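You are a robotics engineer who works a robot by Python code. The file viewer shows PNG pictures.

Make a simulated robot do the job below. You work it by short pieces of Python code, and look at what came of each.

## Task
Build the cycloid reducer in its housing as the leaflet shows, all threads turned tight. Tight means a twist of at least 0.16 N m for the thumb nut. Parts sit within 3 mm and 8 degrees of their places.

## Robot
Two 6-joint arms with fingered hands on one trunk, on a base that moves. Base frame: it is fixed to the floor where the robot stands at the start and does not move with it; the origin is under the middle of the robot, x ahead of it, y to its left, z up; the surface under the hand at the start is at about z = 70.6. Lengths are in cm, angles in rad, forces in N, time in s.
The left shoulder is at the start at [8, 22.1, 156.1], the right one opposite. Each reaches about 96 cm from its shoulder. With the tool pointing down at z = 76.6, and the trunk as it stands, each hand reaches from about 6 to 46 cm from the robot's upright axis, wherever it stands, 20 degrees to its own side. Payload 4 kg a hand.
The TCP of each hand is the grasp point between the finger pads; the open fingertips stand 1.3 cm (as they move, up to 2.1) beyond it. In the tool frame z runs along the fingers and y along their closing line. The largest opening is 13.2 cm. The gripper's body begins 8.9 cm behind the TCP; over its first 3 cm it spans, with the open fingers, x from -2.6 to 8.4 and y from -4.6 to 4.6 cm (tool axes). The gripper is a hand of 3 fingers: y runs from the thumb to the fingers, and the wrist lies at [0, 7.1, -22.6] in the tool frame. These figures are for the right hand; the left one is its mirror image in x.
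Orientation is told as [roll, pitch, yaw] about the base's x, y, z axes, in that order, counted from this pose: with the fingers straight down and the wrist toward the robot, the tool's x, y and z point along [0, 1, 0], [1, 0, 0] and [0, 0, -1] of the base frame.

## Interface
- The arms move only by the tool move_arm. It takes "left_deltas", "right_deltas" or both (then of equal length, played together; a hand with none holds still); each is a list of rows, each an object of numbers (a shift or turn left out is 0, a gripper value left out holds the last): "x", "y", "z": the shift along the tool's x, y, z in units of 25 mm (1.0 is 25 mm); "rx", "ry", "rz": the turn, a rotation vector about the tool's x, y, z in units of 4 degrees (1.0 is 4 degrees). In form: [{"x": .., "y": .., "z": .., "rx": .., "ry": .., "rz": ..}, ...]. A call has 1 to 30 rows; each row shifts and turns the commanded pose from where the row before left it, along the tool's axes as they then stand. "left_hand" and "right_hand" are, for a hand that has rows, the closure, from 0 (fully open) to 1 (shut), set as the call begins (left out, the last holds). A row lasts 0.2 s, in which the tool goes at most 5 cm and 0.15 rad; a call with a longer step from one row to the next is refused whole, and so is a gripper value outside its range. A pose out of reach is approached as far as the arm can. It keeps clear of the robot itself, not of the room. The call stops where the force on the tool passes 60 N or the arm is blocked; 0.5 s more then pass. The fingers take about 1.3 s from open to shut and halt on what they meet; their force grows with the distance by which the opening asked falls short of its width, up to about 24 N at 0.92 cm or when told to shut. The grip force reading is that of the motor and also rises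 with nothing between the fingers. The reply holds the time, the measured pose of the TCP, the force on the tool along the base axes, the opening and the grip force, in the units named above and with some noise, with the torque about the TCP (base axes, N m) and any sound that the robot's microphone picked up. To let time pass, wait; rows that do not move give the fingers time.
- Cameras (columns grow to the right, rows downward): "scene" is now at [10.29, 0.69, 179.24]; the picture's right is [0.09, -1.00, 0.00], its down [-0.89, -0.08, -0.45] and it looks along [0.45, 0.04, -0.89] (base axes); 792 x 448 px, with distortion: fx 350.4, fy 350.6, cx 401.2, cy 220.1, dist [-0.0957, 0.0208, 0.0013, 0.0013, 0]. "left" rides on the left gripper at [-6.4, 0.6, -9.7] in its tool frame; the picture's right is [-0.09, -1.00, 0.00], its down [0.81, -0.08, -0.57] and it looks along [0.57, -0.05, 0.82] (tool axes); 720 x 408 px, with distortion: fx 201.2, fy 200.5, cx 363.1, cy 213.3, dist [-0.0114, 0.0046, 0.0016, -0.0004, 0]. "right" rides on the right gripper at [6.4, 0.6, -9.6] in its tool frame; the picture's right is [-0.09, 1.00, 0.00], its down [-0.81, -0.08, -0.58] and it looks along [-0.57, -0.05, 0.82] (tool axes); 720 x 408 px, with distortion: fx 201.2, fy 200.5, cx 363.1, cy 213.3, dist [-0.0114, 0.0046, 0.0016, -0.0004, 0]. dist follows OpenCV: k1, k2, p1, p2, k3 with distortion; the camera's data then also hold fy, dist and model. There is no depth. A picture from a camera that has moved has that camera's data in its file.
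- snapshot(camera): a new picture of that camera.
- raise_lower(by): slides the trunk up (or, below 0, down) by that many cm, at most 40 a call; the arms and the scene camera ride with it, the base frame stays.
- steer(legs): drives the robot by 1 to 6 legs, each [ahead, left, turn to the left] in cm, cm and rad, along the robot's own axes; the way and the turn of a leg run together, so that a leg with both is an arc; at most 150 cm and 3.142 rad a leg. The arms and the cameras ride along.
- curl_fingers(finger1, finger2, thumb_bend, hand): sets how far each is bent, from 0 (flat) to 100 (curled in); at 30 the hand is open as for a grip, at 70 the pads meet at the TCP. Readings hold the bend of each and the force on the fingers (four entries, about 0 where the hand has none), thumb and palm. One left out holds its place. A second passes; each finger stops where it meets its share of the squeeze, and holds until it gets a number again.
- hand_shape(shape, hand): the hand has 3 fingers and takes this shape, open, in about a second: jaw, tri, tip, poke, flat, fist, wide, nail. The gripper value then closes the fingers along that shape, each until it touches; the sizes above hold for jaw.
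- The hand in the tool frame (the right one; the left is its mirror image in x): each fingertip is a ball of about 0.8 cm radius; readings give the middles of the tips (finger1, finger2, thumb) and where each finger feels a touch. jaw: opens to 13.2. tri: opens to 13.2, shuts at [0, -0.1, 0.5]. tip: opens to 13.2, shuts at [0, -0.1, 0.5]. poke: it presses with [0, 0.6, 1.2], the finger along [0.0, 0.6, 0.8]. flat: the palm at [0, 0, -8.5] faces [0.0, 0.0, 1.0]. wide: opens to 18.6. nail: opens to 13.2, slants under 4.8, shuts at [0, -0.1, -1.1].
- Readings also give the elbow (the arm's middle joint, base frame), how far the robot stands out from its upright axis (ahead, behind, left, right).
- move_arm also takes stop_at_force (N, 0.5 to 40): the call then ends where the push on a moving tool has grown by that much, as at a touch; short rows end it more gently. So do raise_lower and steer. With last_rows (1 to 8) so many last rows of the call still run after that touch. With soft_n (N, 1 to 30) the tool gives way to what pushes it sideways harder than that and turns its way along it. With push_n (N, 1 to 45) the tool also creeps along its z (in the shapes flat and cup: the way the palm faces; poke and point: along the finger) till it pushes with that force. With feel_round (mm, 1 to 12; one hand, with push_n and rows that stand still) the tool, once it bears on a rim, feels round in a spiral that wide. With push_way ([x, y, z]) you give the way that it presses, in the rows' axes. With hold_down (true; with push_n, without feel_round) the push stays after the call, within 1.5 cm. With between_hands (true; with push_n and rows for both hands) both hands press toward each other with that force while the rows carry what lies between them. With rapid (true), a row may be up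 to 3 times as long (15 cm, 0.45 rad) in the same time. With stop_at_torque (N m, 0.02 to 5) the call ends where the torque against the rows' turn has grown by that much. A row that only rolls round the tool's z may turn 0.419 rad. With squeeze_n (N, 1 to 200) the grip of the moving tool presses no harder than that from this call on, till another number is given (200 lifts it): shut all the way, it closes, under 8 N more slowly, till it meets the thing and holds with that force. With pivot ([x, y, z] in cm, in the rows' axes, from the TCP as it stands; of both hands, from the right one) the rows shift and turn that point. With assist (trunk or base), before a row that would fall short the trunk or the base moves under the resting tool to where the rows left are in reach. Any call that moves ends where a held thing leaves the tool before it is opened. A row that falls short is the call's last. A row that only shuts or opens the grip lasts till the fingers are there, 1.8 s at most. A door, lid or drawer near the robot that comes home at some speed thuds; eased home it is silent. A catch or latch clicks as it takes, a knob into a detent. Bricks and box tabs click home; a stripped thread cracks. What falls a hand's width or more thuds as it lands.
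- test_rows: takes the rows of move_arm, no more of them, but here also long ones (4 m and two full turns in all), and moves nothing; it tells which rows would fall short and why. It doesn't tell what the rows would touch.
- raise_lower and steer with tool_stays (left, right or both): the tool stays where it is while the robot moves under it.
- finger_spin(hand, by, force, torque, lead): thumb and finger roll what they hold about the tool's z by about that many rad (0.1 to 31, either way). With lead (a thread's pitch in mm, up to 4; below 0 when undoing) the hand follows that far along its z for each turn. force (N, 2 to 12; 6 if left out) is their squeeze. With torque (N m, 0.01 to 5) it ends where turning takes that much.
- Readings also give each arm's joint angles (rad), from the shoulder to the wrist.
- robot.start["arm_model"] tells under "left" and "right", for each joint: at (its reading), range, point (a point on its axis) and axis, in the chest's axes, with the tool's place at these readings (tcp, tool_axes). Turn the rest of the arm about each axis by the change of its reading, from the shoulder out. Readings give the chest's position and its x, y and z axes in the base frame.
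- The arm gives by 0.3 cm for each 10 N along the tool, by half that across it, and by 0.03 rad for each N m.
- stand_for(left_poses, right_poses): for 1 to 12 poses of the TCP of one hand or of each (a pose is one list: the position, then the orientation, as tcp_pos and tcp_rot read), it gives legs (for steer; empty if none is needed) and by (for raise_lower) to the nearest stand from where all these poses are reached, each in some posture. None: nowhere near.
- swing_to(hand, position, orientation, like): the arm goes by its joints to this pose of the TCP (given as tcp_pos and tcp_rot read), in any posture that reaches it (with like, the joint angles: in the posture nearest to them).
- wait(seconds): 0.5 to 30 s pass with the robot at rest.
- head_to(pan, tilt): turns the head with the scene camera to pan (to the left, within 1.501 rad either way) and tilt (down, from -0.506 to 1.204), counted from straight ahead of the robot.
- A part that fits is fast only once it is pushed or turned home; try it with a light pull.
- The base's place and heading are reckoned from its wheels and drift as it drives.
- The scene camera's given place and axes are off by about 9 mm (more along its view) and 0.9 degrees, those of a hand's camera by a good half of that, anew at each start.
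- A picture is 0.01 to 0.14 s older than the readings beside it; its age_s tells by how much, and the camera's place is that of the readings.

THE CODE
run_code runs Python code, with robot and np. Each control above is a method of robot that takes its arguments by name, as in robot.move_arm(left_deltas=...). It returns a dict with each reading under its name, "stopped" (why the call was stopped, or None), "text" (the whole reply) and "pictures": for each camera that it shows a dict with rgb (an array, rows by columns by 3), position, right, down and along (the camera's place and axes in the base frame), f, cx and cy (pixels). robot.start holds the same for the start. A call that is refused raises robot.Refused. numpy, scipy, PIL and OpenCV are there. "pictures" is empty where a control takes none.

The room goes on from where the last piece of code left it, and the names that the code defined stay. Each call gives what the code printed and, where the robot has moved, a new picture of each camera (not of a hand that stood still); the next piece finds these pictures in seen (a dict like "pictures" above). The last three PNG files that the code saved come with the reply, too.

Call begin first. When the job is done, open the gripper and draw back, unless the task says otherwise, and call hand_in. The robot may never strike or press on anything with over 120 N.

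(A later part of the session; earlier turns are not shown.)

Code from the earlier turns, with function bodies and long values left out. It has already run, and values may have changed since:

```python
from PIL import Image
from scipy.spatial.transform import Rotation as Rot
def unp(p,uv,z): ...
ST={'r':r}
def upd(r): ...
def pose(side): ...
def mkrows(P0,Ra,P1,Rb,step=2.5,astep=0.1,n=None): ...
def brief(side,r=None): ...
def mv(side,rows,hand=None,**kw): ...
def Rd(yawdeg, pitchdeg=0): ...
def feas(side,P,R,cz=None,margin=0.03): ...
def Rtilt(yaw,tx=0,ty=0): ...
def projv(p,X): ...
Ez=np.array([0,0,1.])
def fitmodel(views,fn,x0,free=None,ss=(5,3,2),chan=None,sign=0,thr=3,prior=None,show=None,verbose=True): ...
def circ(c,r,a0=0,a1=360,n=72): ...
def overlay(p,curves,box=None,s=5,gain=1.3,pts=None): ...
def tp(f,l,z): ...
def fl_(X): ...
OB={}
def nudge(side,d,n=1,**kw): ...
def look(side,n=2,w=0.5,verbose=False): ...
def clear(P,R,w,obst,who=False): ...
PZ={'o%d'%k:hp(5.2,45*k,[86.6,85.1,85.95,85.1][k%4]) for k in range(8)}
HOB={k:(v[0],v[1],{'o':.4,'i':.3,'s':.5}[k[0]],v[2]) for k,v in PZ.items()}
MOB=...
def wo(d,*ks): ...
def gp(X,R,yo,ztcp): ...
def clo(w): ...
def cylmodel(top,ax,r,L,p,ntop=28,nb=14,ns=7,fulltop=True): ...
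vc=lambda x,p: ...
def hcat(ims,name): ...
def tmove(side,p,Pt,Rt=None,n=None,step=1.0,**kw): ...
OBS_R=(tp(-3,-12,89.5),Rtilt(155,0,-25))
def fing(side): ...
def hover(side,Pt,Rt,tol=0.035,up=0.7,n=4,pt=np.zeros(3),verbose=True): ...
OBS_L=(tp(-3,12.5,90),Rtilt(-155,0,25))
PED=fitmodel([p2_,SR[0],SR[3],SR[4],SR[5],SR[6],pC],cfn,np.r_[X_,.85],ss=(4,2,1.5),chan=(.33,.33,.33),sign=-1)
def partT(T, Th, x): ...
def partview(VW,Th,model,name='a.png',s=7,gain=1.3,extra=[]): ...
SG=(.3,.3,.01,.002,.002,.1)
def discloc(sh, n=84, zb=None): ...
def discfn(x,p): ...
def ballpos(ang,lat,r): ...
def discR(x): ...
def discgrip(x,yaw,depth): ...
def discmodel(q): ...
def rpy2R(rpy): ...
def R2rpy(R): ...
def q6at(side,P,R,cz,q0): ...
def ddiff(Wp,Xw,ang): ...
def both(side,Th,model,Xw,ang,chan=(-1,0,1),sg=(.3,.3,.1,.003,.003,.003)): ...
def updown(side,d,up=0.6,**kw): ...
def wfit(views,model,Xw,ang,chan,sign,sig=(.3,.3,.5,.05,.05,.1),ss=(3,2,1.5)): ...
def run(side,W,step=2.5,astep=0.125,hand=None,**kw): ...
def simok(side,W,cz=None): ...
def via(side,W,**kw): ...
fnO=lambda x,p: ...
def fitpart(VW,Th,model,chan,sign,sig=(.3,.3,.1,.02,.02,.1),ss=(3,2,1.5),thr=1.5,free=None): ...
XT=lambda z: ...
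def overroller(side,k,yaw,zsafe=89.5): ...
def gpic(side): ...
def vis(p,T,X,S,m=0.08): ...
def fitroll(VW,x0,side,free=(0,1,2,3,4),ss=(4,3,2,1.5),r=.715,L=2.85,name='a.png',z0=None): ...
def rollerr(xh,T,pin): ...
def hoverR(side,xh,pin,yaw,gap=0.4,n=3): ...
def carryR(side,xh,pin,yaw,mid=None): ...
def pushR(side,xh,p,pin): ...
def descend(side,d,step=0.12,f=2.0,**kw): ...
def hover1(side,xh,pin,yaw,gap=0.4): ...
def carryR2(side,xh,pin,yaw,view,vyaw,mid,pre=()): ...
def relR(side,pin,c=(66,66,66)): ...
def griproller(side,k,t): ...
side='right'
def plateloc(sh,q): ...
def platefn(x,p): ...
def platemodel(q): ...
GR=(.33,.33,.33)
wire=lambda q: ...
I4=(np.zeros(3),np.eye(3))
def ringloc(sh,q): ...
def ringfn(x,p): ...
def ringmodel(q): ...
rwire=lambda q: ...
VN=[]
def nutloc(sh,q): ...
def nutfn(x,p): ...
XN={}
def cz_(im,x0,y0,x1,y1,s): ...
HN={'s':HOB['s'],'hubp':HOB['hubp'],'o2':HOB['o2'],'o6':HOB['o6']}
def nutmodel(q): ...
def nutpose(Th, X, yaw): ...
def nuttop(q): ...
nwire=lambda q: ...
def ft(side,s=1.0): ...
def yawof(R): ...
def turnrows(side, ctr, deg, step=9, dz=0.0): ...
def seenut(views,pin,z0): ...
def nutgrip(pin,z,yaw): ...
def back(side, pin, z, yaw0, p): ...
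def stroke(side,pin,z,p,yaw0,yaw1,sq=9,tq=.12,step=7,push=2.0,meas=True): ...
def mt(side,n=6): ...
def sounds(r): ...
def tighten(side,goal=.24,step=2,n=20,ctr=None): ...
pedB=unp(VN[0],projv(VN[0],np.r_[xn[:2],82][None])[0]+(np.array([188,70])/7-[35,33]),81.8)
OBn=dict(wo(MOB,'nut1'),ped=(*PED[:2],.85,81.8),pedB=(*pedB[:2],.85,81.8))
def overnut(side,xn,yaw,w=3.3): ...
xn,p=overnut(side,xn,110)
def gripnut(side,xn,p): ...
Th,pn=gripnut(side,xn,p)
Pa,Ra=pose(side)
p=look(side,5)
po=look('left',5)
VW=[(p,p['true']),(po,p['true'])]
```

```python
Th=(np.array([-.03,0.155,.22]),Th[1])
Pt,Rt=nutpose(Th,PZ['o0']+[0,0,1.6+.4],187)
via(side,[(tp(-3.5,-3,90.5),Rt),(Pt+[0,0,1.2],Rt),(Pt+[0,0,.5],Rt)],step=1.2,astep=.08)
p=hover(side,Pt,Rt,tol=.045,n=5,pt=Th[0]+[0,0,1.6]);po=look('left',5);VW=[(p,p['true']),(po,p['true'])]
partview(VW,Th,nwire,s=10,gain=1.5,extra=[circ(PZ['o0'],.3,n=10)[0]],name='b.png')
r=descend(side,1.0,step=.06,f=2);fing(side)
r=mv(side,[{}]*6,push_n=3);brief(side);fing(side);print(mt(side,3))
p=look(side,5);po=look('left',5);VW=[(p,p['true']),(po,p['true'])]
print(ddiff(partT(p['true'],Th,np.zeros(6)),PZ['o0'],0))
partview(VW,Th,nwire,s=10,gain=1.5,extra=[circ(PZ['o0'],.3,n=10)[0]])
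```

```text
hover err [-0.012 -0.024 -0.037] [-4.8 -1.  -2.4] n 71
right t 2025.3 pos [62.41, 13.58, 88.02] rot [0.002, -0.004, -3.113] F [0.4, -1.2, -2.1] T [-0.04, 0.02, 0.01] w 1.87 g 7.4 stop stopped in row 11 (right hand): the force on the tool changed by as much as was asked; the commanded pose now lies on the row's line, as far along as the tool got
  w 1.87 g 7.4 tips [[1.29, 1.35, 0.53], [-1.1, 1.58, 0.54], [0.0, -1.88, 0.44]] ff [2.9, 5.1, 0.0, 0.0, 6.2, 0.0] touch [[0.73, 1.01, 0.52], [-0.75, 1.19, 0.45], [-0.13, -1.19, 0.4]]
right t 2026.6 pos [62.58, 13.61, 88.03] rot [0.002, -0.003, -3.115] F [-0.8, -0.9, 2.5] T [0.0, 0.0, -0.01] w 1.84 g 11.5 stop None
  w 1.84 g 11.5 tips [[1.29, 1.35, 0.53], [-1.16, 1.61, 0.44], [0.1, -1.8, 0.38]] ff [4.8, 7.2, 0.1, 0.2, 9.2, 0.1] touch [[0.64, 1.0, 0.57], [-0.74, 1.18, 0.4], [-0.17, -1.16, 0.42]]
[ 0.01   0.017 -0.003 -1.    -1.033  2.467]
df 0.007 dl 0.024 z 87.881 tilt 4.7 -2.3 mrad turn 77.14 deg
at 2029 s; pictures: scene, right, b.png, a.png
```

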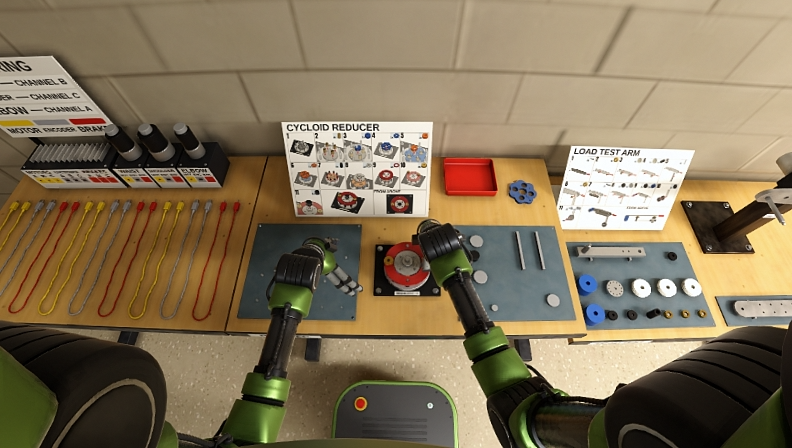

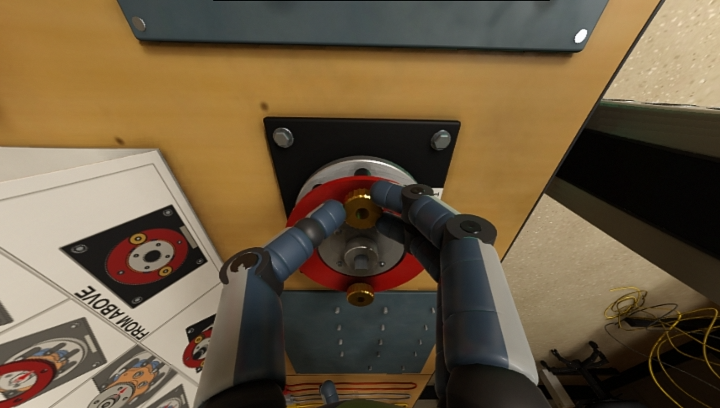

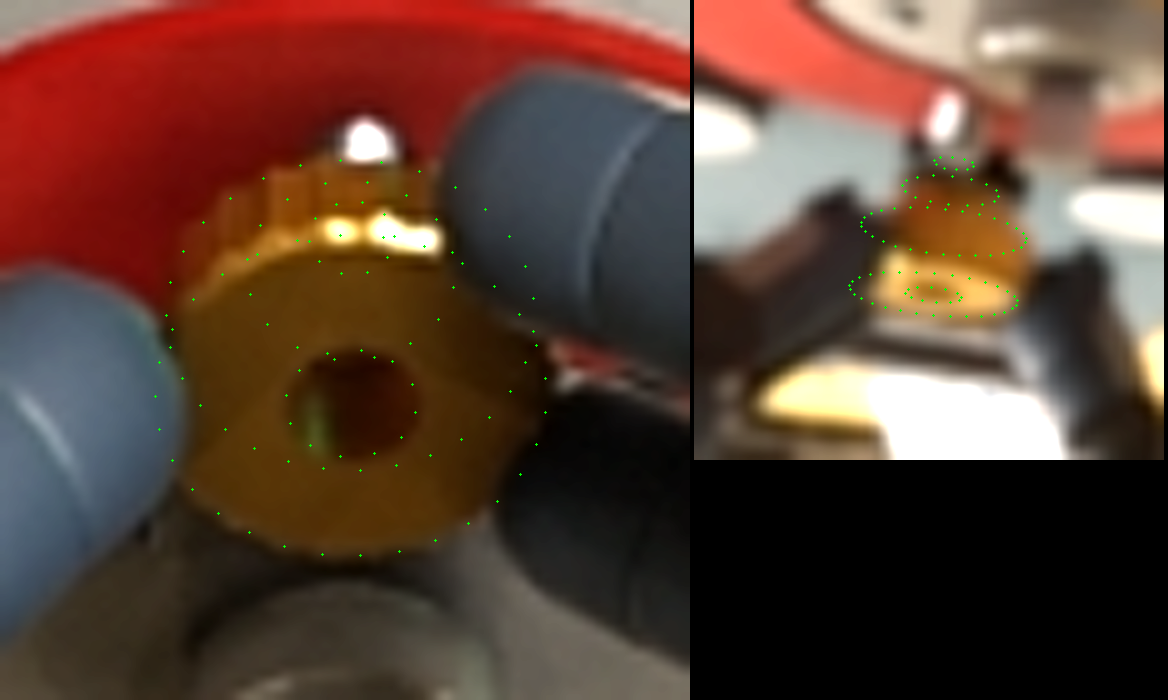

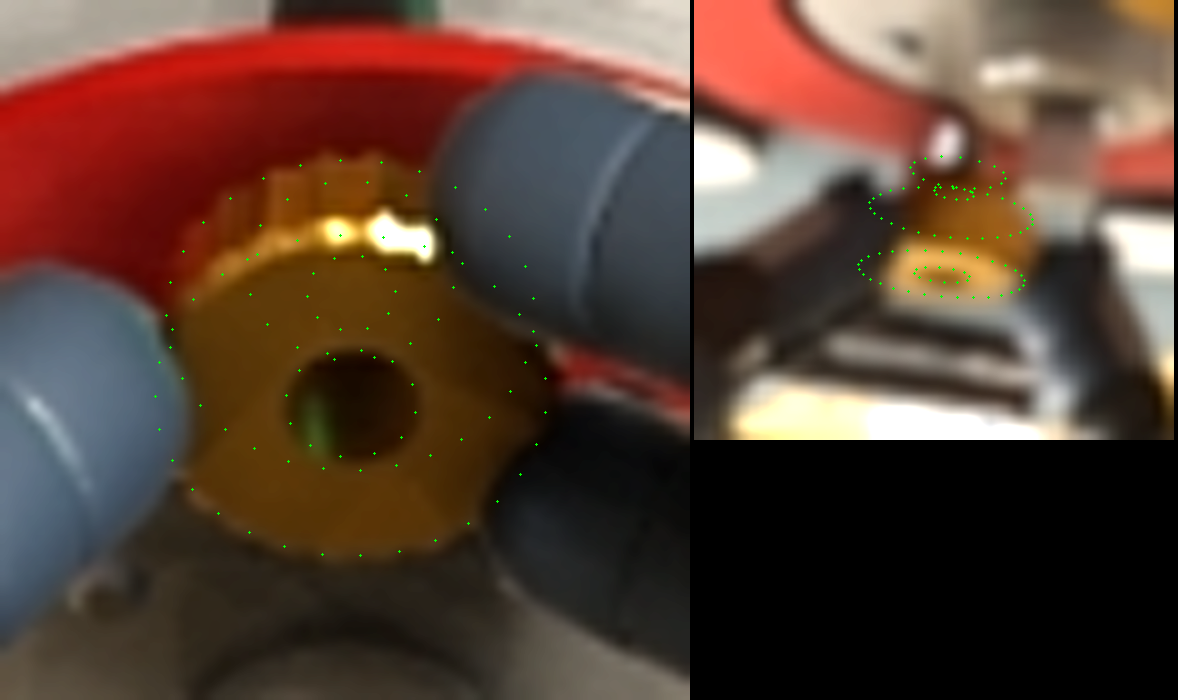

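```python
for zz in (88.05,87.45):
    print(zz,[(y,clear(gp(PZ['o0'],Rd(y),.2,zz),Rd(y),1.85,HN),clear(gp(PZ['o0'],Rd(y),.2,zz),Rd(y),3.15,HN),clear(gp(PZ['o0'],Rd(y),.2,zz+1),Rd(y),3.15,HN)) for y in (86,90,94,100,105,110,120,130)])
r=mv(side,turnrows(side,[-.03,0.16,.5],97,step=5),push_n=2.5,stop_at_torque=0.11);brief(side);fing(side);print(sounds(r),yawof(pose(side)[1])%360)
if not r['stopped']:
    mv(side,[{}],hand=clo(3.15));upd(robot.wait(seconds=.5));fing(side)
    p=look(side,4);y=seenut([p],'o0',87.88);print(y)
    partview([(p,I4)],(np.r_[PZ['o0'][:2],y[2]],np.eye(3)),nwire,s=10,gain=1.5)
```

```text
88.05 [(86, 0.82, 0.31, 1.06), (90, 0.97, 0.5, 1.19), (94, 0.88, 0.38, 1.12), (100, 0.68, 0.16, 0.95), (105, 0.57, 0.06, 0.86), (110, 0.52, 0.05, 0.84), (120, 0.61, 0.29, 0.95), (130, 0.94, 0.7, 1.22)]
87.45 [(86, 0.56, 0.07, 0.58), (90, 0.72, 0.3, 0.74), (94, 0.62, 0.16, 0.64), (100, 0.42, -0.12, 0.46), (105, 0.32, -0.26, 0.38), (110, 0.3, -0.28, 0.37), (120, 0.43, 0.05, 0.55), (130, 0.62, 0.34, 0.93)]
right t 2033.8 pos [62.35, 13.66, 88.0] rot [0.004, 0.0, 1.474] F [-3.0, 2.6, 1.6] T [0.02, 0.03, 0.02] w 1.93 g 11.0 stop None
  w 1.93 g 11.0 tips [[1.29, 1.35, 0.53], [-1.16, 1.61, 0.44], [-0.01, -1.75, 0.2]] ff [7.1, 7.0, 0.0, 0.1, 8.9, 0.0] touch [[0.61, 1.04, 0.53], [-0.81, 1.18, 0.4], [-0.12, -1.07, 0.38]]
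[] 90.06896539456545
  w 3.37 g 0.0 tips [[1.22, 2.46, 0.46], [-1.23, 2.43, 0.52], [0.02, -2.47, 0.44]] ff [0.0, 0.0, 0.1, 0.0, 0.0, 0.0] touch None
[ 0.001  0.023 87.877]
at 2037 s; pictures: scene, right, a.png
```

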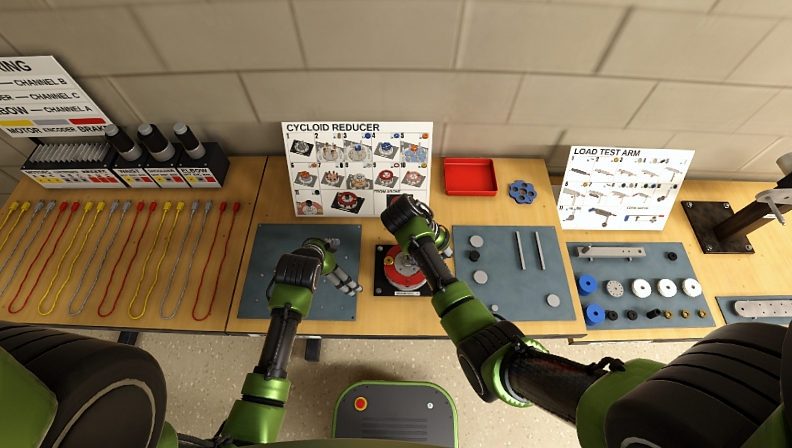

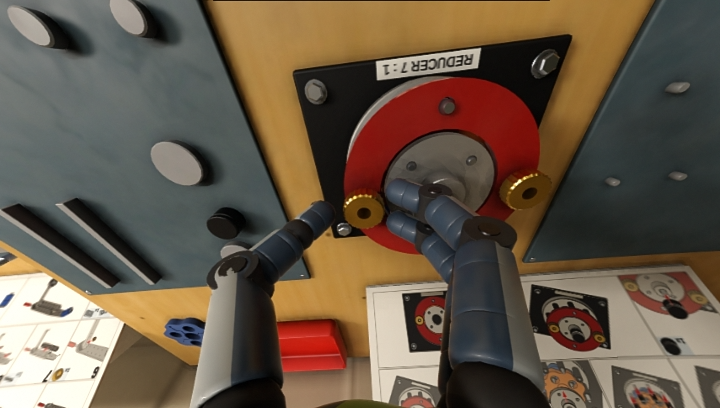

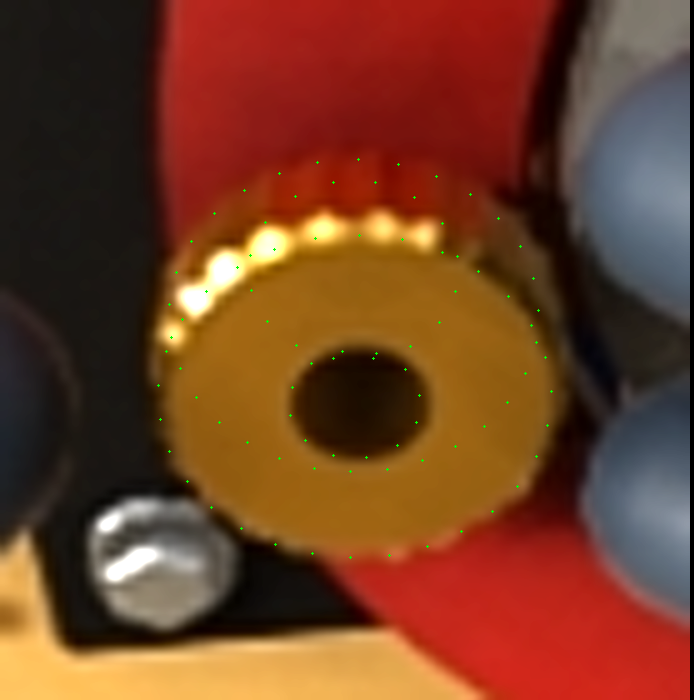

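```python
def back(side,pin,z,yaw0,p,lift=1.4):
    T=p['true'];ya=yawof(T[1]);ya=ya%360 if side=='right' else (ya%360-360)
    n=int(np.ceil(abs(yaw0-ya)/8));Pp,Rp_=T[0]+[0,0,lift],T[1];rows=mkrows(*T,Pp,Rp_,n=3)+[{}]
    for i in range(1,n+1):
        Pn,Rn=nutgrip(pin,z+lift,ya+(yaw0-ya)*i/n);rows+=mkrows(Pp,Rp_,Pn,Rn,n=1);Pp,Rp_=Pn,Rn
    rows+=[{}]+mkrows(Pp,Rp_,Pp-[0,0,lift],Rp_,n=4)
    r=mv(side,rows,stop_at_force=4)
    if r['stopped']: raise RuntimeError(r['stopped'])
z=87.87
for i in range(9):
    z,p,st=stroke(side,'o0',z,p,187,90)
    if st: break
if p: partview([(p,I4)],(np.r_[PZ['o0'][:2],z],np.eye(3)),nwire,s=10,gain=1.5)
```

```text
t [0.07 0.16 0.1 ] ff [3.4, 3.0] 7.6 F0 [1.0, 0.5, 0.7] F [-3.6, 2.0, 2.1] Tz 0.03 turned 97 None z pred 87.836 meas 87.853
t [0.02 0.27 0.19] ff [2.4, 3.5] 7.3 F0 [2.3, 1.0, 0.7] F [-1.6, 1.9, 0.5] Tz 0.01 turned 97 None z pred 87.808 meas 87.790
t [0.09 0.21 0.12] ff [3.0, 3.6] 8.4 F0 [2.5, 0.0, 0.0] F [-1.6, 2.7, 1.7] Tz 0.04 turned 97 None z pred 87.769 meas 87.773
t [0.03 0.24 0.15] ff [3.7, 5.1] 8.6 F0 [-0.1, -0.3, 0.6] F [-0.9, 3.8, 1.4] Tz 0.0 turned 97 None z pred 87.736 meas 87.726
t [0.05 0.24 0.26] ff [3.4, 3.8] 7.7 F0 [1.0, 0.2, 0.3] F [-2.2, 3.5, 1.0] Tz 0.02 turned 97 None z pred 87.699 meas 87.706
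t [0.08 0.24 0.15] ff [2.9, 4.0] 9.2 F0 [2.1, -0.3, -1.1] F [-2.2, 2.5, 2.7] Tz 0.02 turned 97 None z pred 87.668 meas 87.664
t [0.1  0.21 0.18] ff [4.7, 3.8] 7.8 F0 [-0.9, 0.9, -0.1] F [-1.9, 2.1, 1.3] Tz 0.02 turned 97 None z pred 87.633 meas 87.635
t [0.01 0.1  0.03] ff [3.5, 4.0] 9.3 F0 [1.0, 0.5, -0.6] F [-1.6, 1.9, 1.6] Tz 0.01 turned 97 None z pred 87.600 meas 87.610
t [-0.07  0.24  0.1 ] ff [2.5, 3.7] 5.5 F0 [-0.9, 1.1, -0.7] F [-2.1, 3.7, 0.6] Tz -0.01 turned 97 None z pred 87.569 meas 87.581
at 2163 s; pictures: scene, right, a.png
```

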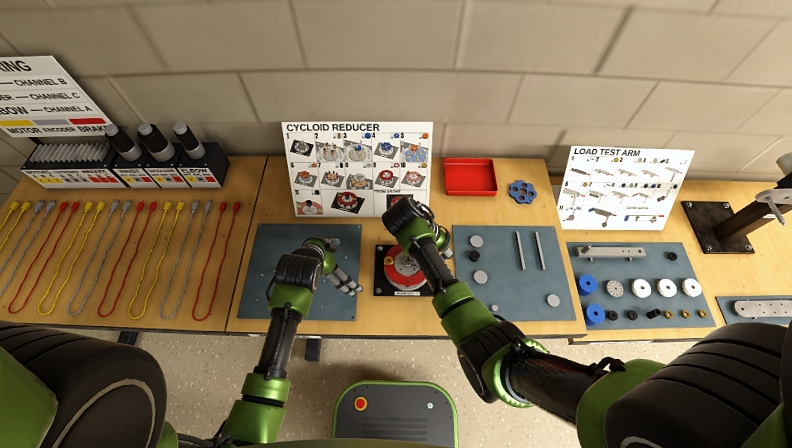

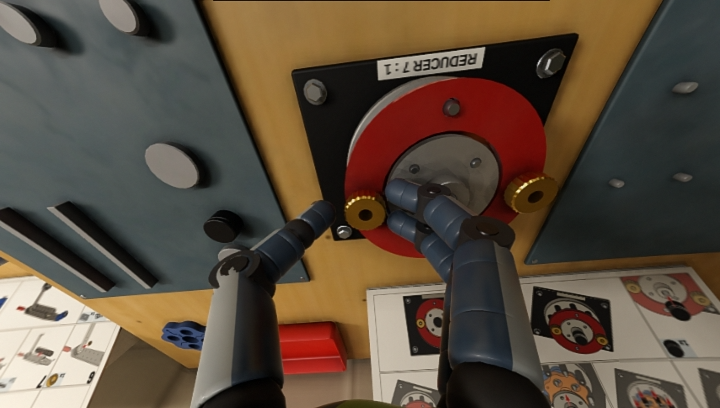

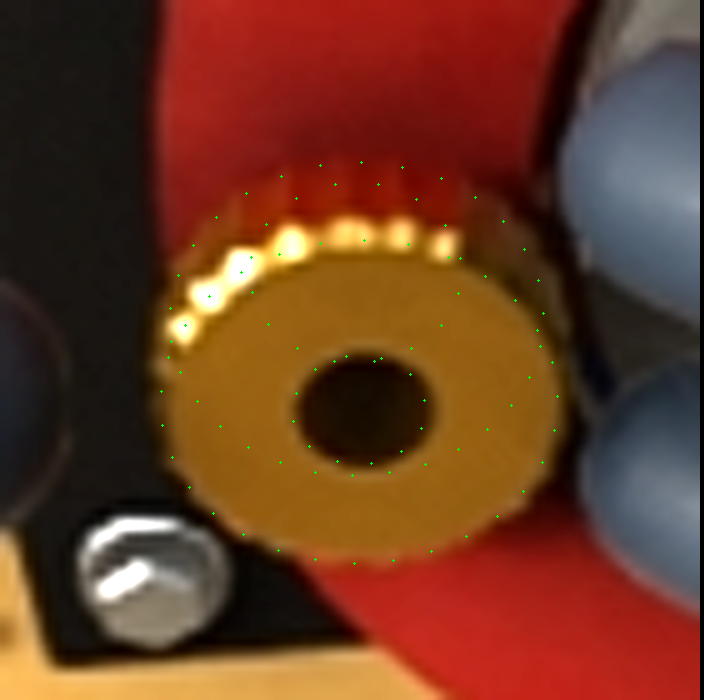

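```python
for i in range(11):
    z,p,st=stroke(side,'o0',z,p,187,90,step=5,tq=.11)
    if st: break
print(z,yawof(pose(side)[1])%360,mt(side,3));fing(side)
```

```text
t [-0.08  0.11  0.21] ff [2.3, 3.9] 6.9 F0 [0.0, 0.0, 0.7] F [0.1, 3.2, 1.0] Tz 0.01 turned 97 None z pred 87.539 meas 87.552
t [0.03 0.24 0.25] ff [2.4, 3.8] 6.1 F0 [-0.4, 0.1, -1.2] F [-1.8, 2.6, 1.4] Tz -0.03 turned 97 None z pred 87.510 meas 87.516
t [-0.01  0.27  0.2 ] ff [3.5, 5.4] 8.8 F0 [-0.1, -0.1, 0.3] F [-4.6, 2.6, 0.9] Tz 0.01 turned 97 None z pred 87.478 meas 87.483
t [0.02 0.28 0.11] ff [3.4, 4.1] 8.4 F0 [1.6, 0.7, -0.2] F [-3.4, 3.5, 1.2] Tz 0.05 turned 97 None z pred 87.446 meas 87.462
t [0.11 0.25 0.1 ] ff [3.5, 3.6] 7.0 F0 [0.7, 0.0, -0.1] F [-2.8, 4.0, 0.4] Tz 0.04 turned 97 None z pred 87.417 meas 87.428
t [0.09 0.26 0.23] ff [2.8, 3.4] 5.7 F0 [0.5, 0.5, -0.3] F [-3.1, 4.1, 1.2] Tz 0.03 turned 97 None z pred 87.387 meas 87.392
t [0.05 0.23 0.13] ff [4.2, 4.8] 8.7 F0 [0.1, -0.6, 0.4] F [-1.7, 3.1, 1.0] Tz 0.04 turned 97 None z pred 87.355 meas 87.359
t [0.11 0.23 0.24] ff [3.0, 2.8] 7.5 F0 [2.1, -0.8, 0.4] F [-3.8, 2.9, 2.0] Tz 0.02 turned 97 None z pred 87.322 meas 87.315
t [0.06 0.12 0.23] ff [2.7, 2.4] 5.6 F0 [0.2, 0.5, -0.6] F [-1.8, 2.3, 1.8] Tz 0.04 turned 75 stopped in row 17 (right hand): the torque grew by the amount asked; the commanded pose is now the measured one 87.29428587358291 112.12784050710209 [ 0.037  0.027  0.023 -2.     2.067  1.5  ]
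  w 1.87 g 9.0 tips [[1.22, 1.51, 0.54], [-1.3, 1.72, 0.56], [0.0, -1.68, 0.32]] ff [6.4, 5.6, 0.0, 0.0, 6.5, 0.1] touch [[0.68, 1.09, 0.54], [-0.86, 1.29, 0.47], [-0.14, -1.1, 0.23]]
at 2296 s; pictures: scene, right
```

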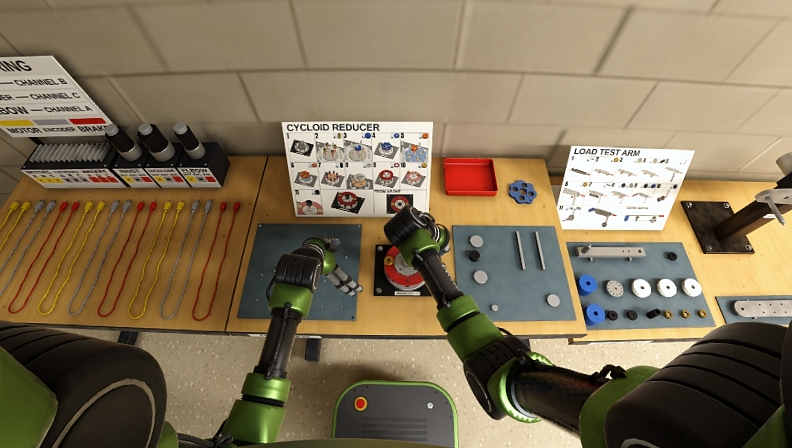

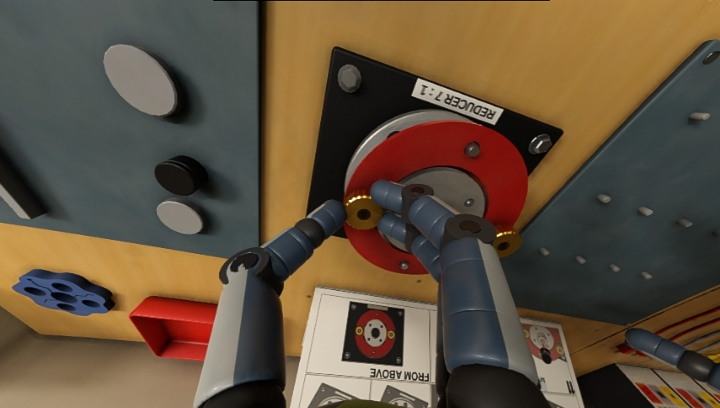

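```python
mv(side,[{}],hand=clo(2.5));upd(robot.wait(seconds=.5));fing(side);brief(side)
nudge(side,[0,0,1.5],n=4,stop_at_force=4);brief(side)
mv(side,[{}],hand=clo(3.15))
p=look(side,3);back(side,'o0',z,175,p,lift=0.01) if False else None
T=p['true'];rows=[];Pp,Rp_=T;ya=yawof(T[1])%360
for yy in np.linspace(ya,175,9)[1:]:
    Pn,Rn=nutgrip('o0',z+1.5,yy);rows+=mkrows(Pp,Rp_,Pn,Rn,n=1);Pp,Rp_=Pn,Rn
rows+=[{}]+mkrows(Pp,Rp_,Pp-[0,0,1.5],Rp_,n=5)
r=mv(side,rows,stop_at_force=4);assert not r['stopped']
X=np.r_[PZ['o0'][:2],z];p=look(side,3);T=p['true'];t=T[1].T@(X-T[0]);print(t)
if np.hypot(t[0],t[1]-.2)>.1 or abs(t[2]-.15)>.12:
    updown(side,nutgrip('o0',z,175)[0]-T[0],up=.4);p=look(side,3);T=p['true'];t=T[1].T@(X-T[0]);print(t)
ST['ctr']=[t[0],t[1],.5];print('free',mt(side,6))
mv(side,[{}],hand=1.0,squeeze_n=9);upd(robot.wait(seconds=.5))
mv(side,[{}],hand=1.0,squeeze_n=18);upd(robot.wait(seconds=1));fing(side);print(mt(side,4))
m=tighten(side,.24,2,16)
```

```text
w 2.31 g 0.1 tips [[1.15, 1.79, 0.51], [-1.17, 2.05, 0.51], [0.11, -2.01, 0.28]] ff [0.4, 0.0, 0.0, 0.1, 0.1, 0.0] touch [[0.67, 1.23, 0.48], None, None]
right t 2297.8 pos [62.37, 13.48, 87.35] rot [0.003, -0.012, 1.861] F [-1.5, 0.3, 0.3] T [0.01, -0.03, -0.01] w 2.31 g 0.1 stop None
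right t 2299.0 pos [62.46, 13.48, 88.84] rot [0.003, -0.012, 1.861] F [-0.5, -0.3, 0.2] T [-0.02, 0.03, 0.01] w 2.6 g 0.0 stop None
[0.041 0.122 0.198]
free [ 0.002 -0.007 -0.003 -0.233  0.033 -0.067]
  w 1.74 g 18.1 tips [[1.22, 1.41, 0.52], [-1.1, 1.61, 0.56], [0.03, -1.74, 0.39]] ff [6.4, 9.0, 0.1, 0.1, 17.0, 0.0] touch [[0.69, 1.06, 0.51], [-0.78, 1.18, 0.54], [-0.09, -1.24, 0.4]]
[ 0.023  0.022 -0.015  1.525 -0.675 -0.125]
2 T [ 0.01  -0.008  0.045] F [ 0.9 -1.4  0.2] yaw 173.5 [7.6, 8.8, 0.0, 0.1, 16.1, 0.0] []
4 T [0.008 0.    0.128] F [ 0.  -1.3 -0.5] yaw 171.5 [9.8, 8.5, 0.0, 0.0, 16.3, 0.0] []
6 T [ 0.    -0.018  0.148] F [-0.5 -3.2 -0. ] yaw 169.6 [11.0, 8.0, 0.0, 0.0, 16.7, 0.1] []
8 T [-0.018  0.012  0.167] F [-0.2 -3.6 -0.1] yaw 167.5 [11.5, 8.2, 0.0, 0.0, 16.5, 0.1] []
10 T [-0.01   0.017  0.175] F [-2.6 -2.7 -0.1] yaw 165.4 [12.5, 8.7, 0.0, 0.0, 15.7, 0.1] []
12 T [0.    0.01  0.198] F [-1.  -3.3 -0.4] yaw 163.6 [12.0, 8.4, 0.1, 0.0, 16.5, 0.0] []
14 T [0.008 0.022 0.202] F [-2.6 -0.8 -0.6] yaw 161.5 [12.3, 9.6, 0.1, 0.0, 15.5, 0.0] []
16 T [ 0.002 -0.     0.238] F [-3.4 -3.1  0.2] yaw 159.5 [13.6, 8.8, 0.0, 0.0, 16.2, 0.1] []
18 T [-0.02  -0.025  0.235] F [-0.2 -3.4 -0.6] yaw 157.7 [12.3, 8.9, 0.0, 0.0, 18.0, 0.0] []
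20 T [-0.012 -0.025  0.258] F [-0.4 -1.8  0.1] yaw 155.7 [11.7, 9.7, 0.1, 0.0, 17.4, 0.0] []
at 2339 s; pictures: scene, right
```

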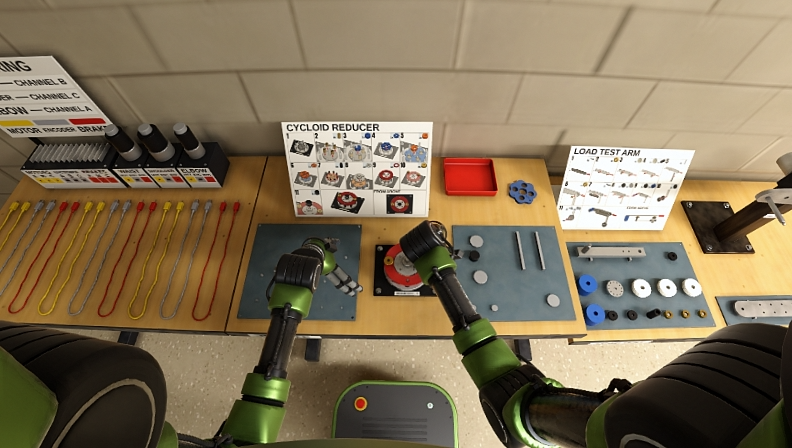

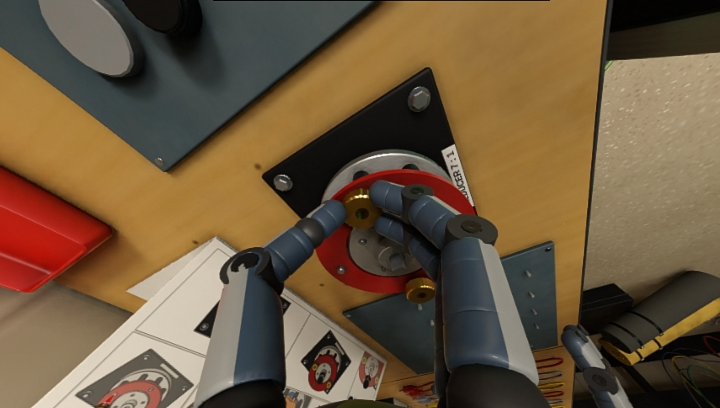

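```python
print('held',mt(side,6))
mv(side,[{}],hand=clo(3.15));upd(robot.wait(seconds=.5));print('free',mt(side,6))
nudge(side,[0,0,3.3],n=5,stop_at_force=3);assert not ST['r']['stopped']
HOB['nutR']=(*PZ['o0'][:2],1.25,87.32)
z=87.3;Pn,Rn=nutgrip('o4',z,170)
via(side,[(Pn+[0,0,3.3],Rn),(Pn+[0,0,1.5],Rn)],squeeze_n=200)
p=look(side,3);tmove(side,p,Pn,Rn,step=.3,stop_at_force=4);assert not ST['r']['stopped']
X=np.r_[PZ['o4'][:2],z];p=look(side,3);T=p['true'];t=T[1].T@(X-T[0]);print(t)
if np.hypot(t[0],t[1]-.2)>.1 or abs(t[2]-.15)>.12:
    updown(side,Pn-T[0],up=.4);p=look(side,3);T=p['true'];t=T[1].T@(X-T[0]);print(t)
ST['ctr']=[t[0],t[1],.5]
mv(side,[{}],hand=1.0,squeeze_n=9);upd(robot.wait(seconds=.5))
mv(side,[{}],hand=1.0,squeeze_n=18);upd(robot.wait(seconds=1));fing(side);print(mt(side,4))
m=tighten(side,.21,1.5,10)
```

```text
held [-0.013 -0.008  0.257 -0.767 -2.017 -0.1  ]
free [ 0.003 -0.     0.    -0.167  0.     0.45 ]
[-0.006  0.305  0.208]
[-0.042  0.169  0.185]
  w 1.67 g 18.2 tips [[1.24, 1.39, 0.44], [-1.2, 1.63, 0.51], [-0.02, -1.75, 0.37]] ff [6.9, 9.7, 0.1, 0.0, 17.5, 0.0] touch [[0.74, 1.12, 0.49], [-0.74, 1.17, 0.45], [-0.01, -1.08, 0.41]]
[ 0.02   0.043 -0.01   0.875 -0.55   0.125]
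1.5 T [0.01  0.058 0.075] F [ 0.2 -1.8 -0. ] yaw 168.6 [8.4, 10.0, 0.0, 0.1, 17.3, 0.0] []
3.0 T [0.01  0.05  0.135] F [ 0.2 -1.4 -0.1] yaw 167.2 [9.2, 9.7, 0.0, 0.1, 17.4, 0.1] []
4.5 T [0.018 0.025 0.155] F [-0.1 -1.9  0.1] yaw 165.9 [9.9, 9.3, 0.0, 0.1, 17.7, 0.0] []
6.0 T [0.012 0.038 0.215] F [-1.3 -2.1  0.4] yaw 164.2 [11.3, 8.7, 0.1, 0.1, 17.0, 0.0] []
at 2371 s; pictures: scene, right
```

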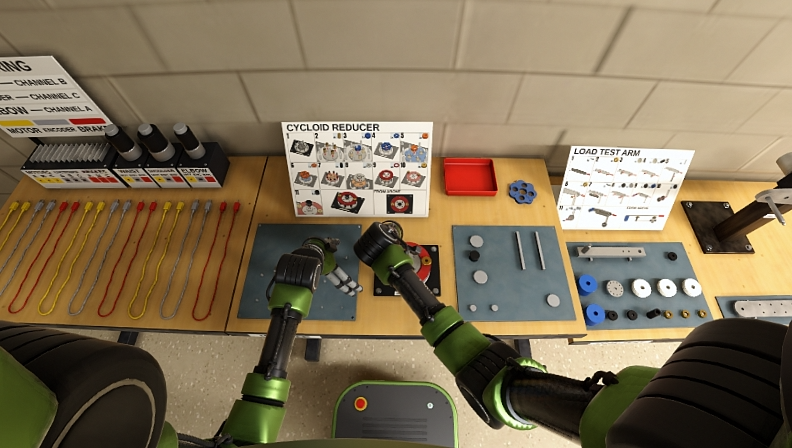

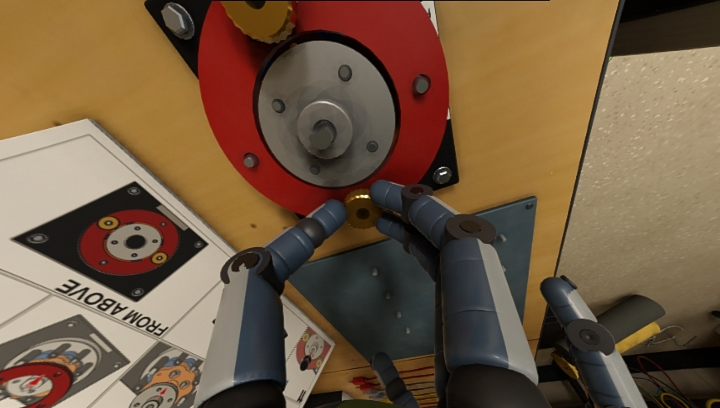

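```python
mv(side,[{}],hand=clo(3.15));upd(robot.wait(seconds=.5))
nudge(side,[0,0,3.8],n=5,stop_at_force=3);assert not ST['r']['stopped']
XK=OB['knob']
via(side,[(tp(2,-10,91.5),Rd(150)),(np.r_[XK[:2],88],Rd(150))],hand=clo(5),squeeze_n=200)
VK=[look(side,6,verbose=True)]
for yw,zz in ((180,86),(100,86)):
    if simok(side,[(np.r_[XK[:2],zz],Rd(yw))]): via(side,[(np.r_[XK[:2],zz],Rd(yw))]);VK.append(look(side,6,verbose=True))
xk=fitmodel(VK,vc,np.r_[XK[:2],82.48,1.4,1.7],ss=(4,3,2,1.5),chan=GR,sign=1,thr=.5)
hcat([overlay(q,[vc(xk,q)[0]],s=7,gain=2.5) for q in VK],'a.png')
```

```text
loc n 45 table 7 med 0.12 dpos [ 0.054  0.277 -0.056] drot [ 0.1  1.4 -1.2] sd 0.039
bad at [  4.223 -19.604] 0.9090909090909092 [ 0.     0.013  0.     1.493 -0.042 -0.811 -3.002] 0.07788589895828274
loc n 38 table 3 med 0.13 dpos [0.064 0.204 0.017] drot [-1.3 -1.  -0.3] sd 0.045
fit [65.047, -1.069, 82.547, 1.479, 1.628] n 112 med 0.19
at 2381 s; pictures: scene, right, a.png
```

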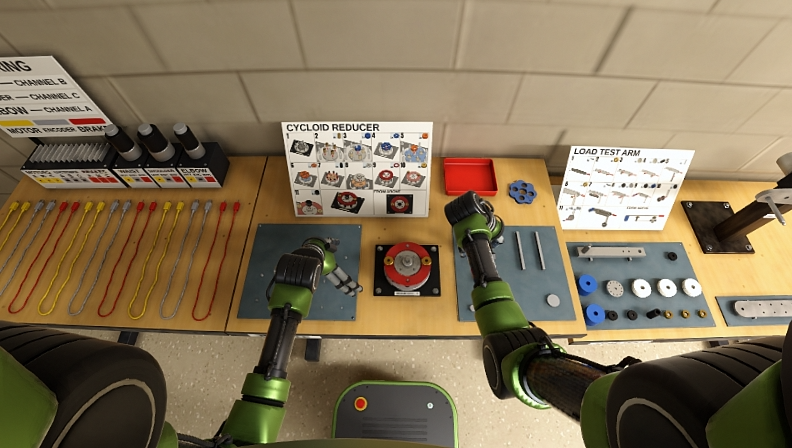

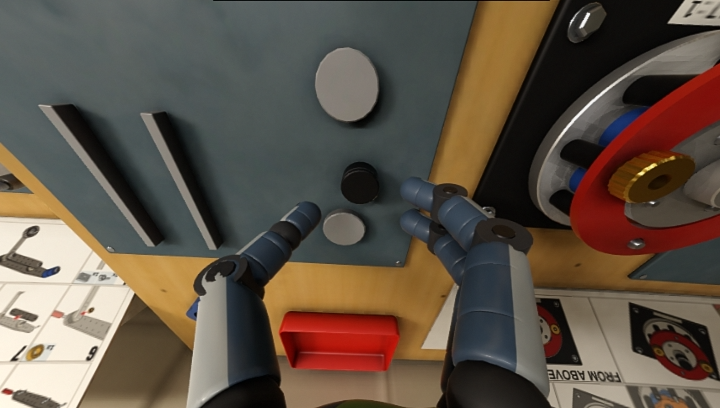

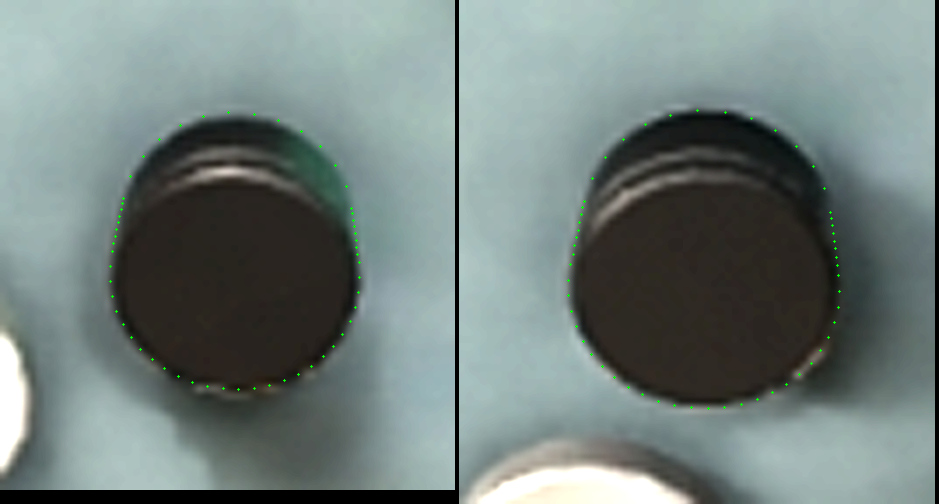

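```python
q=VK[1];pedC=unp(q,(344,227),81.5);pedD=unp(q,(347,84),81.5);print(fl_(pedC),fl_(pedD),fl_(xk))
OBk=dict(pc=(*pedC[:2],1.7,81.6),pd=(*pedD[:2],1.7,81.6))
print([(y,clear(gp(xk[:3],Rd(y),.2,82.45),Rd(y),3.9,OBk,True)) for y in range(70,170,10)])
R=Rtilt(100,-.5,0);xk[3]=1.48
via(side,[(gp(xk[:3],R,.17,84.6),R)],hand=clo(3.9))
p=look(side,4);x=fitmodel([p],vc,xk,free=[0,1],ss=(3,2,1.5),chan=GR,sign=1,thr=.5)
for i in range(4):
    Pg=gp(x[:3],R,.17,x[2]-.08)
    if i==0: tmove(side,p,Pg,R,step=.3,stop_at_force=3);brief(side)
    else: updown(side,.7*(Pg-T[0]),up=.4,stop_at_force=3)
    p=look(side,4);T=p['true']
    x=fitmodel([p],vc,x,free=[0,1],ss=(3,2,1.5),chan=GR,sign=1,thr=.5,verbose=False)
    t=T[1].T@(x[:3]-T[0]);print('in tool',t,p['nm'])
    if np.hypot(t[0],t[1]-.17)<.09 and abs(t[2]+.08)<.12: break
Image.fromarray(overlay(p,[vc(x,p)[0]],box=(290,150,430,250),s=6,gain=1.8)).save('a.png')
```

```text
[  9.101 -20.777] [ -2.344 -20.968] [  4.253 -19.664]
[(70, (1.73, 'pc')), (80, (2.22, 'pc')), (90, (2.69, 'pc')), (100, (2.19, 'pc')), (110, (1.67, 'pc')), (120, (1.16, 'pc')), (130, (0.65, 'pc')), (140, (0.2, 'pc')), (150, (-0.14, 'pc')), (160, (-0.32, 'pc'))]
fit [65.001, -1.075, 82.547, 1.48, 1.628] n 56 med 0.16
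right t 2384.3 pos [65.04, -1.22, 82.41] rot [0.001, -0.009, 1.651] F [-0.6, -0.3, -0.9] T [0.0, 0.0, -0.03] w 3.9 g 0.1 stop None
in tool [-0.022  0.148 -0.122] 17
at 2385 s; pictures: scene, right, a.png
```

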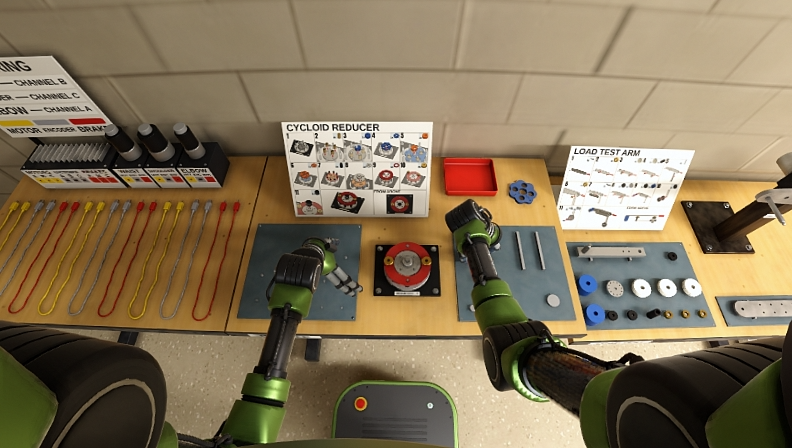

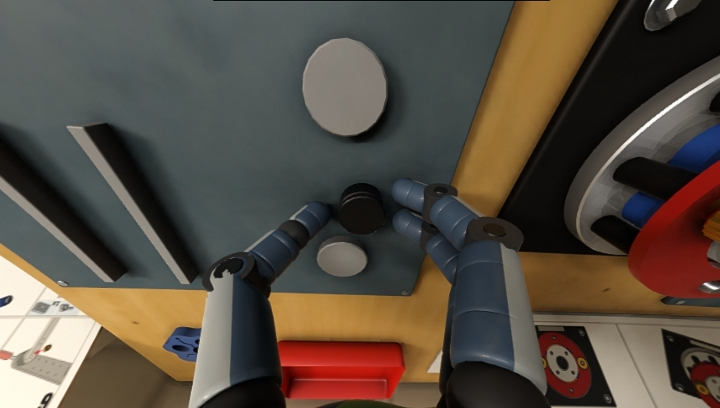

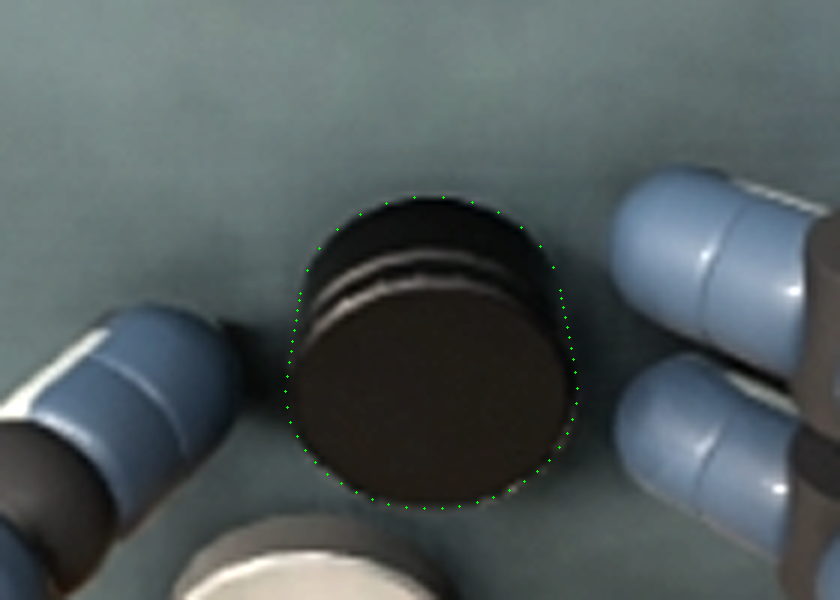

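```python
xk=x.copy();T=p['true'];Th=(T[1].T@(xk[:3]-T[0]),T[1].T)
mv(side,[{}],hand=1.0,squeeze_n=6);upd(robot.wait(seconds=1.5));fing(side)
mv(side,[{}],hand=1.0,squeeze_n=12);upd(robot.wait(seconds=0.6));fing(side)
nudge(side,[0,0,1.0],n=3,stop_at_force=4);p=look(side,5,w=2);fing(side)
def knobmodel(q):
    m=cylmodel(np.zeros(3),Ez,1.48,1.63,q,ntop=28,nb=14,ns=4,fulltop=False);return m
Th=fitpart([(p,p['true'])],Th,knobmodel,GR,1,sig=SG,free=[0,1],ss=(3,2,1.5),thr=.5);print(Th[0]);pKown=p
partview([(p,p['true'])],Th,knobmodel,s=8,gain=1.8)
Ry=lambda a:Rot.from_rotvec([0,np.radians(a),0]).as_matrix()
for yw in (120,135,150,165,180):
    for tl in (70,90):
        Rr=Rd(yw)@Ry(-tl);Pr=tp(-4,-8,100)
        print(yw,tl,Rr[:,2].round(2),[q.round(2).tolist() for q in feas('right',Pr,Rr)])
```

```text
w 2.34 g 5.8 tips [[1.25, 1.96, 0.48], [-1.26, 1.97, 0.46], [-0.01, -1.99, 0.32]] ff [2.4, 3.5, 0.0, 0.0, 5.8, 0.1] touch [[0.66, 1.46, 0.48], [-0.92, 1.45, 0.5], [0.02, -1.36, 0.37]]
  w 2.32 g 11.7 tips [[1.21, 1.83, 0.35], [-1.26, 1.97, 0.46], [-0.04, -1.87, 0.39]] ff [4.8, 6.5, 0.0, 0.0, 11.1, 0.0] touch [[0.67, 1.36, 0.37], [-0.87, 1.42, 0.5], [0.0, -1.3, 0.43]]
  w 2.32 g 12.1 tips [[1.21, 1.83, 0.35], [-1.26, 1.97, 0.46], [-0.04, -1.87, 0.39]] ff [4.8, 6.5, 0.0, 0.0, 11.2, 0.0] touch [[0.68, 1.31, 0.36], [-0.86, 1.41, 0.51], [0.0, -1.29, 0.41]]
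fit [0.034, 0.102, 0.0, 0.0, 0.0, 0.0] n 53 med 0.22
[-0.063  0.247 -0.122]
120 70 [ 0.86  0.39 -0.34] [[-0.42, -0.55, 0.0, 1.92, -1.39, -0.61, -0.26]]
120 90 [ 0.91  0.41 -0.  ] [[-0.41, -0.5, 0.0, 1.65, -2.12, -0.71, 0.68]]
135 70 [ 0.73  0.6  -0.34] [[-0.07, -0.53, 0.0, 1.91, -0.22, -0.08, -1.57]]
135 90 [ 0.77  0.63 -0.  ] []
150 70 [ 0.55  0.76 -0.34] []
150 90 [ 0.58  0.81 -0.  ] [[0.24, -0.38, 0.0, 1.58, 2.07, -0.68, 2.53]]
165 70 [ 0.33  0.88 -0.34] [[0.29, -0.31, 0.0, 1.77, 1.32, -0.87, 2.99]]
165 90 [ 0.35  0.94 -0.  ] [[0.34, -0.24, 0.0, 1.48, 1.8, -0.99, 2.74]]
180 70 [ 0.09  0.94 -0.34] [[0.32, -0.16, 0.0, 1.64, 1.32, -1.15, 2.93]]
180 90 [ 0.1  1.  -0. ] [[0.36, -0.08, 0.0, 1.33, 1.68, -1.25, 2.8]]
at 2392 s; pictures: scene, right, a.png
```

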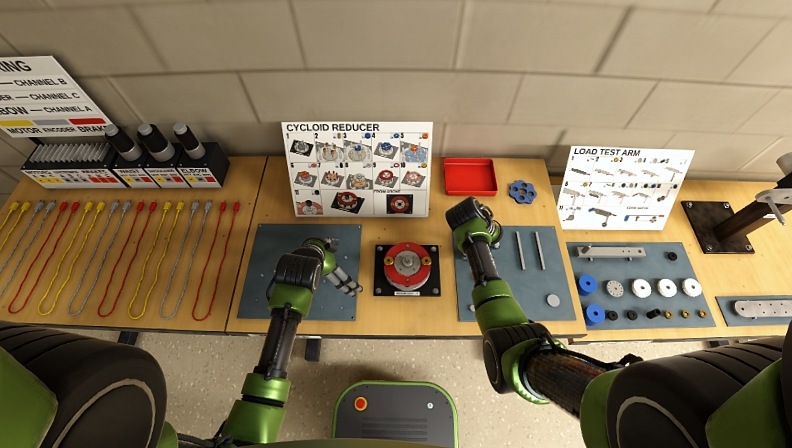

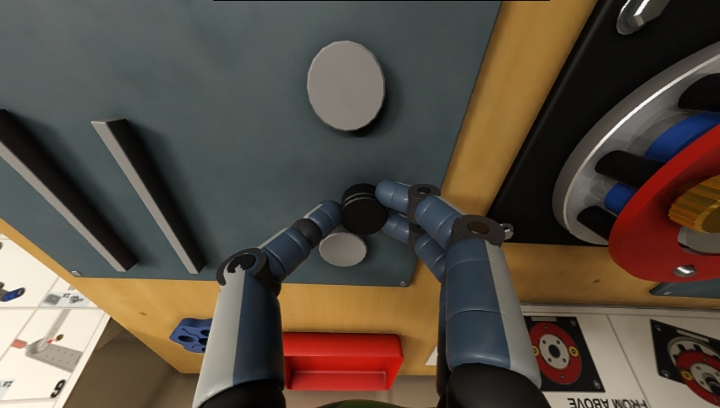

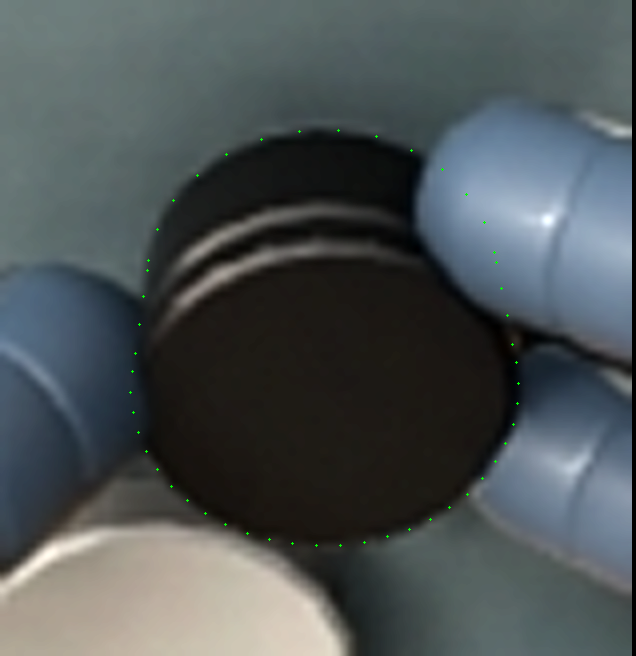

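```python
import inspect
print(Th)
print(pose('right'),pose('left'))
print(OBS_L,OBS_R)
```

```text
(array([-0.063,  0.247, -0.122]), array([[-0.997, -0.08 ,  0.   ],
       [-0.08 ,  0.997,  0.01 ],
       [-0.001,  0.01 , -1.   ]]))
(array([65.06, -1.26, 83.47]), array([[-0.997, -0.08 , -0.002],
       [-0.08 ,  0.997,  0.009],
       [ 0.001,  0.009, -1.   ]])) (array([61.1 , 35.56, 90.61]), array([[ 0.299, -0.943,  0.144],
       [-0.856, -0.332, -0.396],
       [ 0.421, -0.005, -0.907]]))
(array([60.975, 31.651, 90.   ]), array([[ 0.301, -0.943,  0.14 ],
       [-0.855, -0.332, -0.399],
       [ 0.423,  0.   , -0.906]])) (array([58.578,  7.268, 89.5  ]), array([[-0.462, -0.861,  0.215],
       [-0.78 ,  0.509,  0.364],
       [-0.423,  0.   , -0.906]]))
at 2392 s; pictures: none, as the robot has not moved
```

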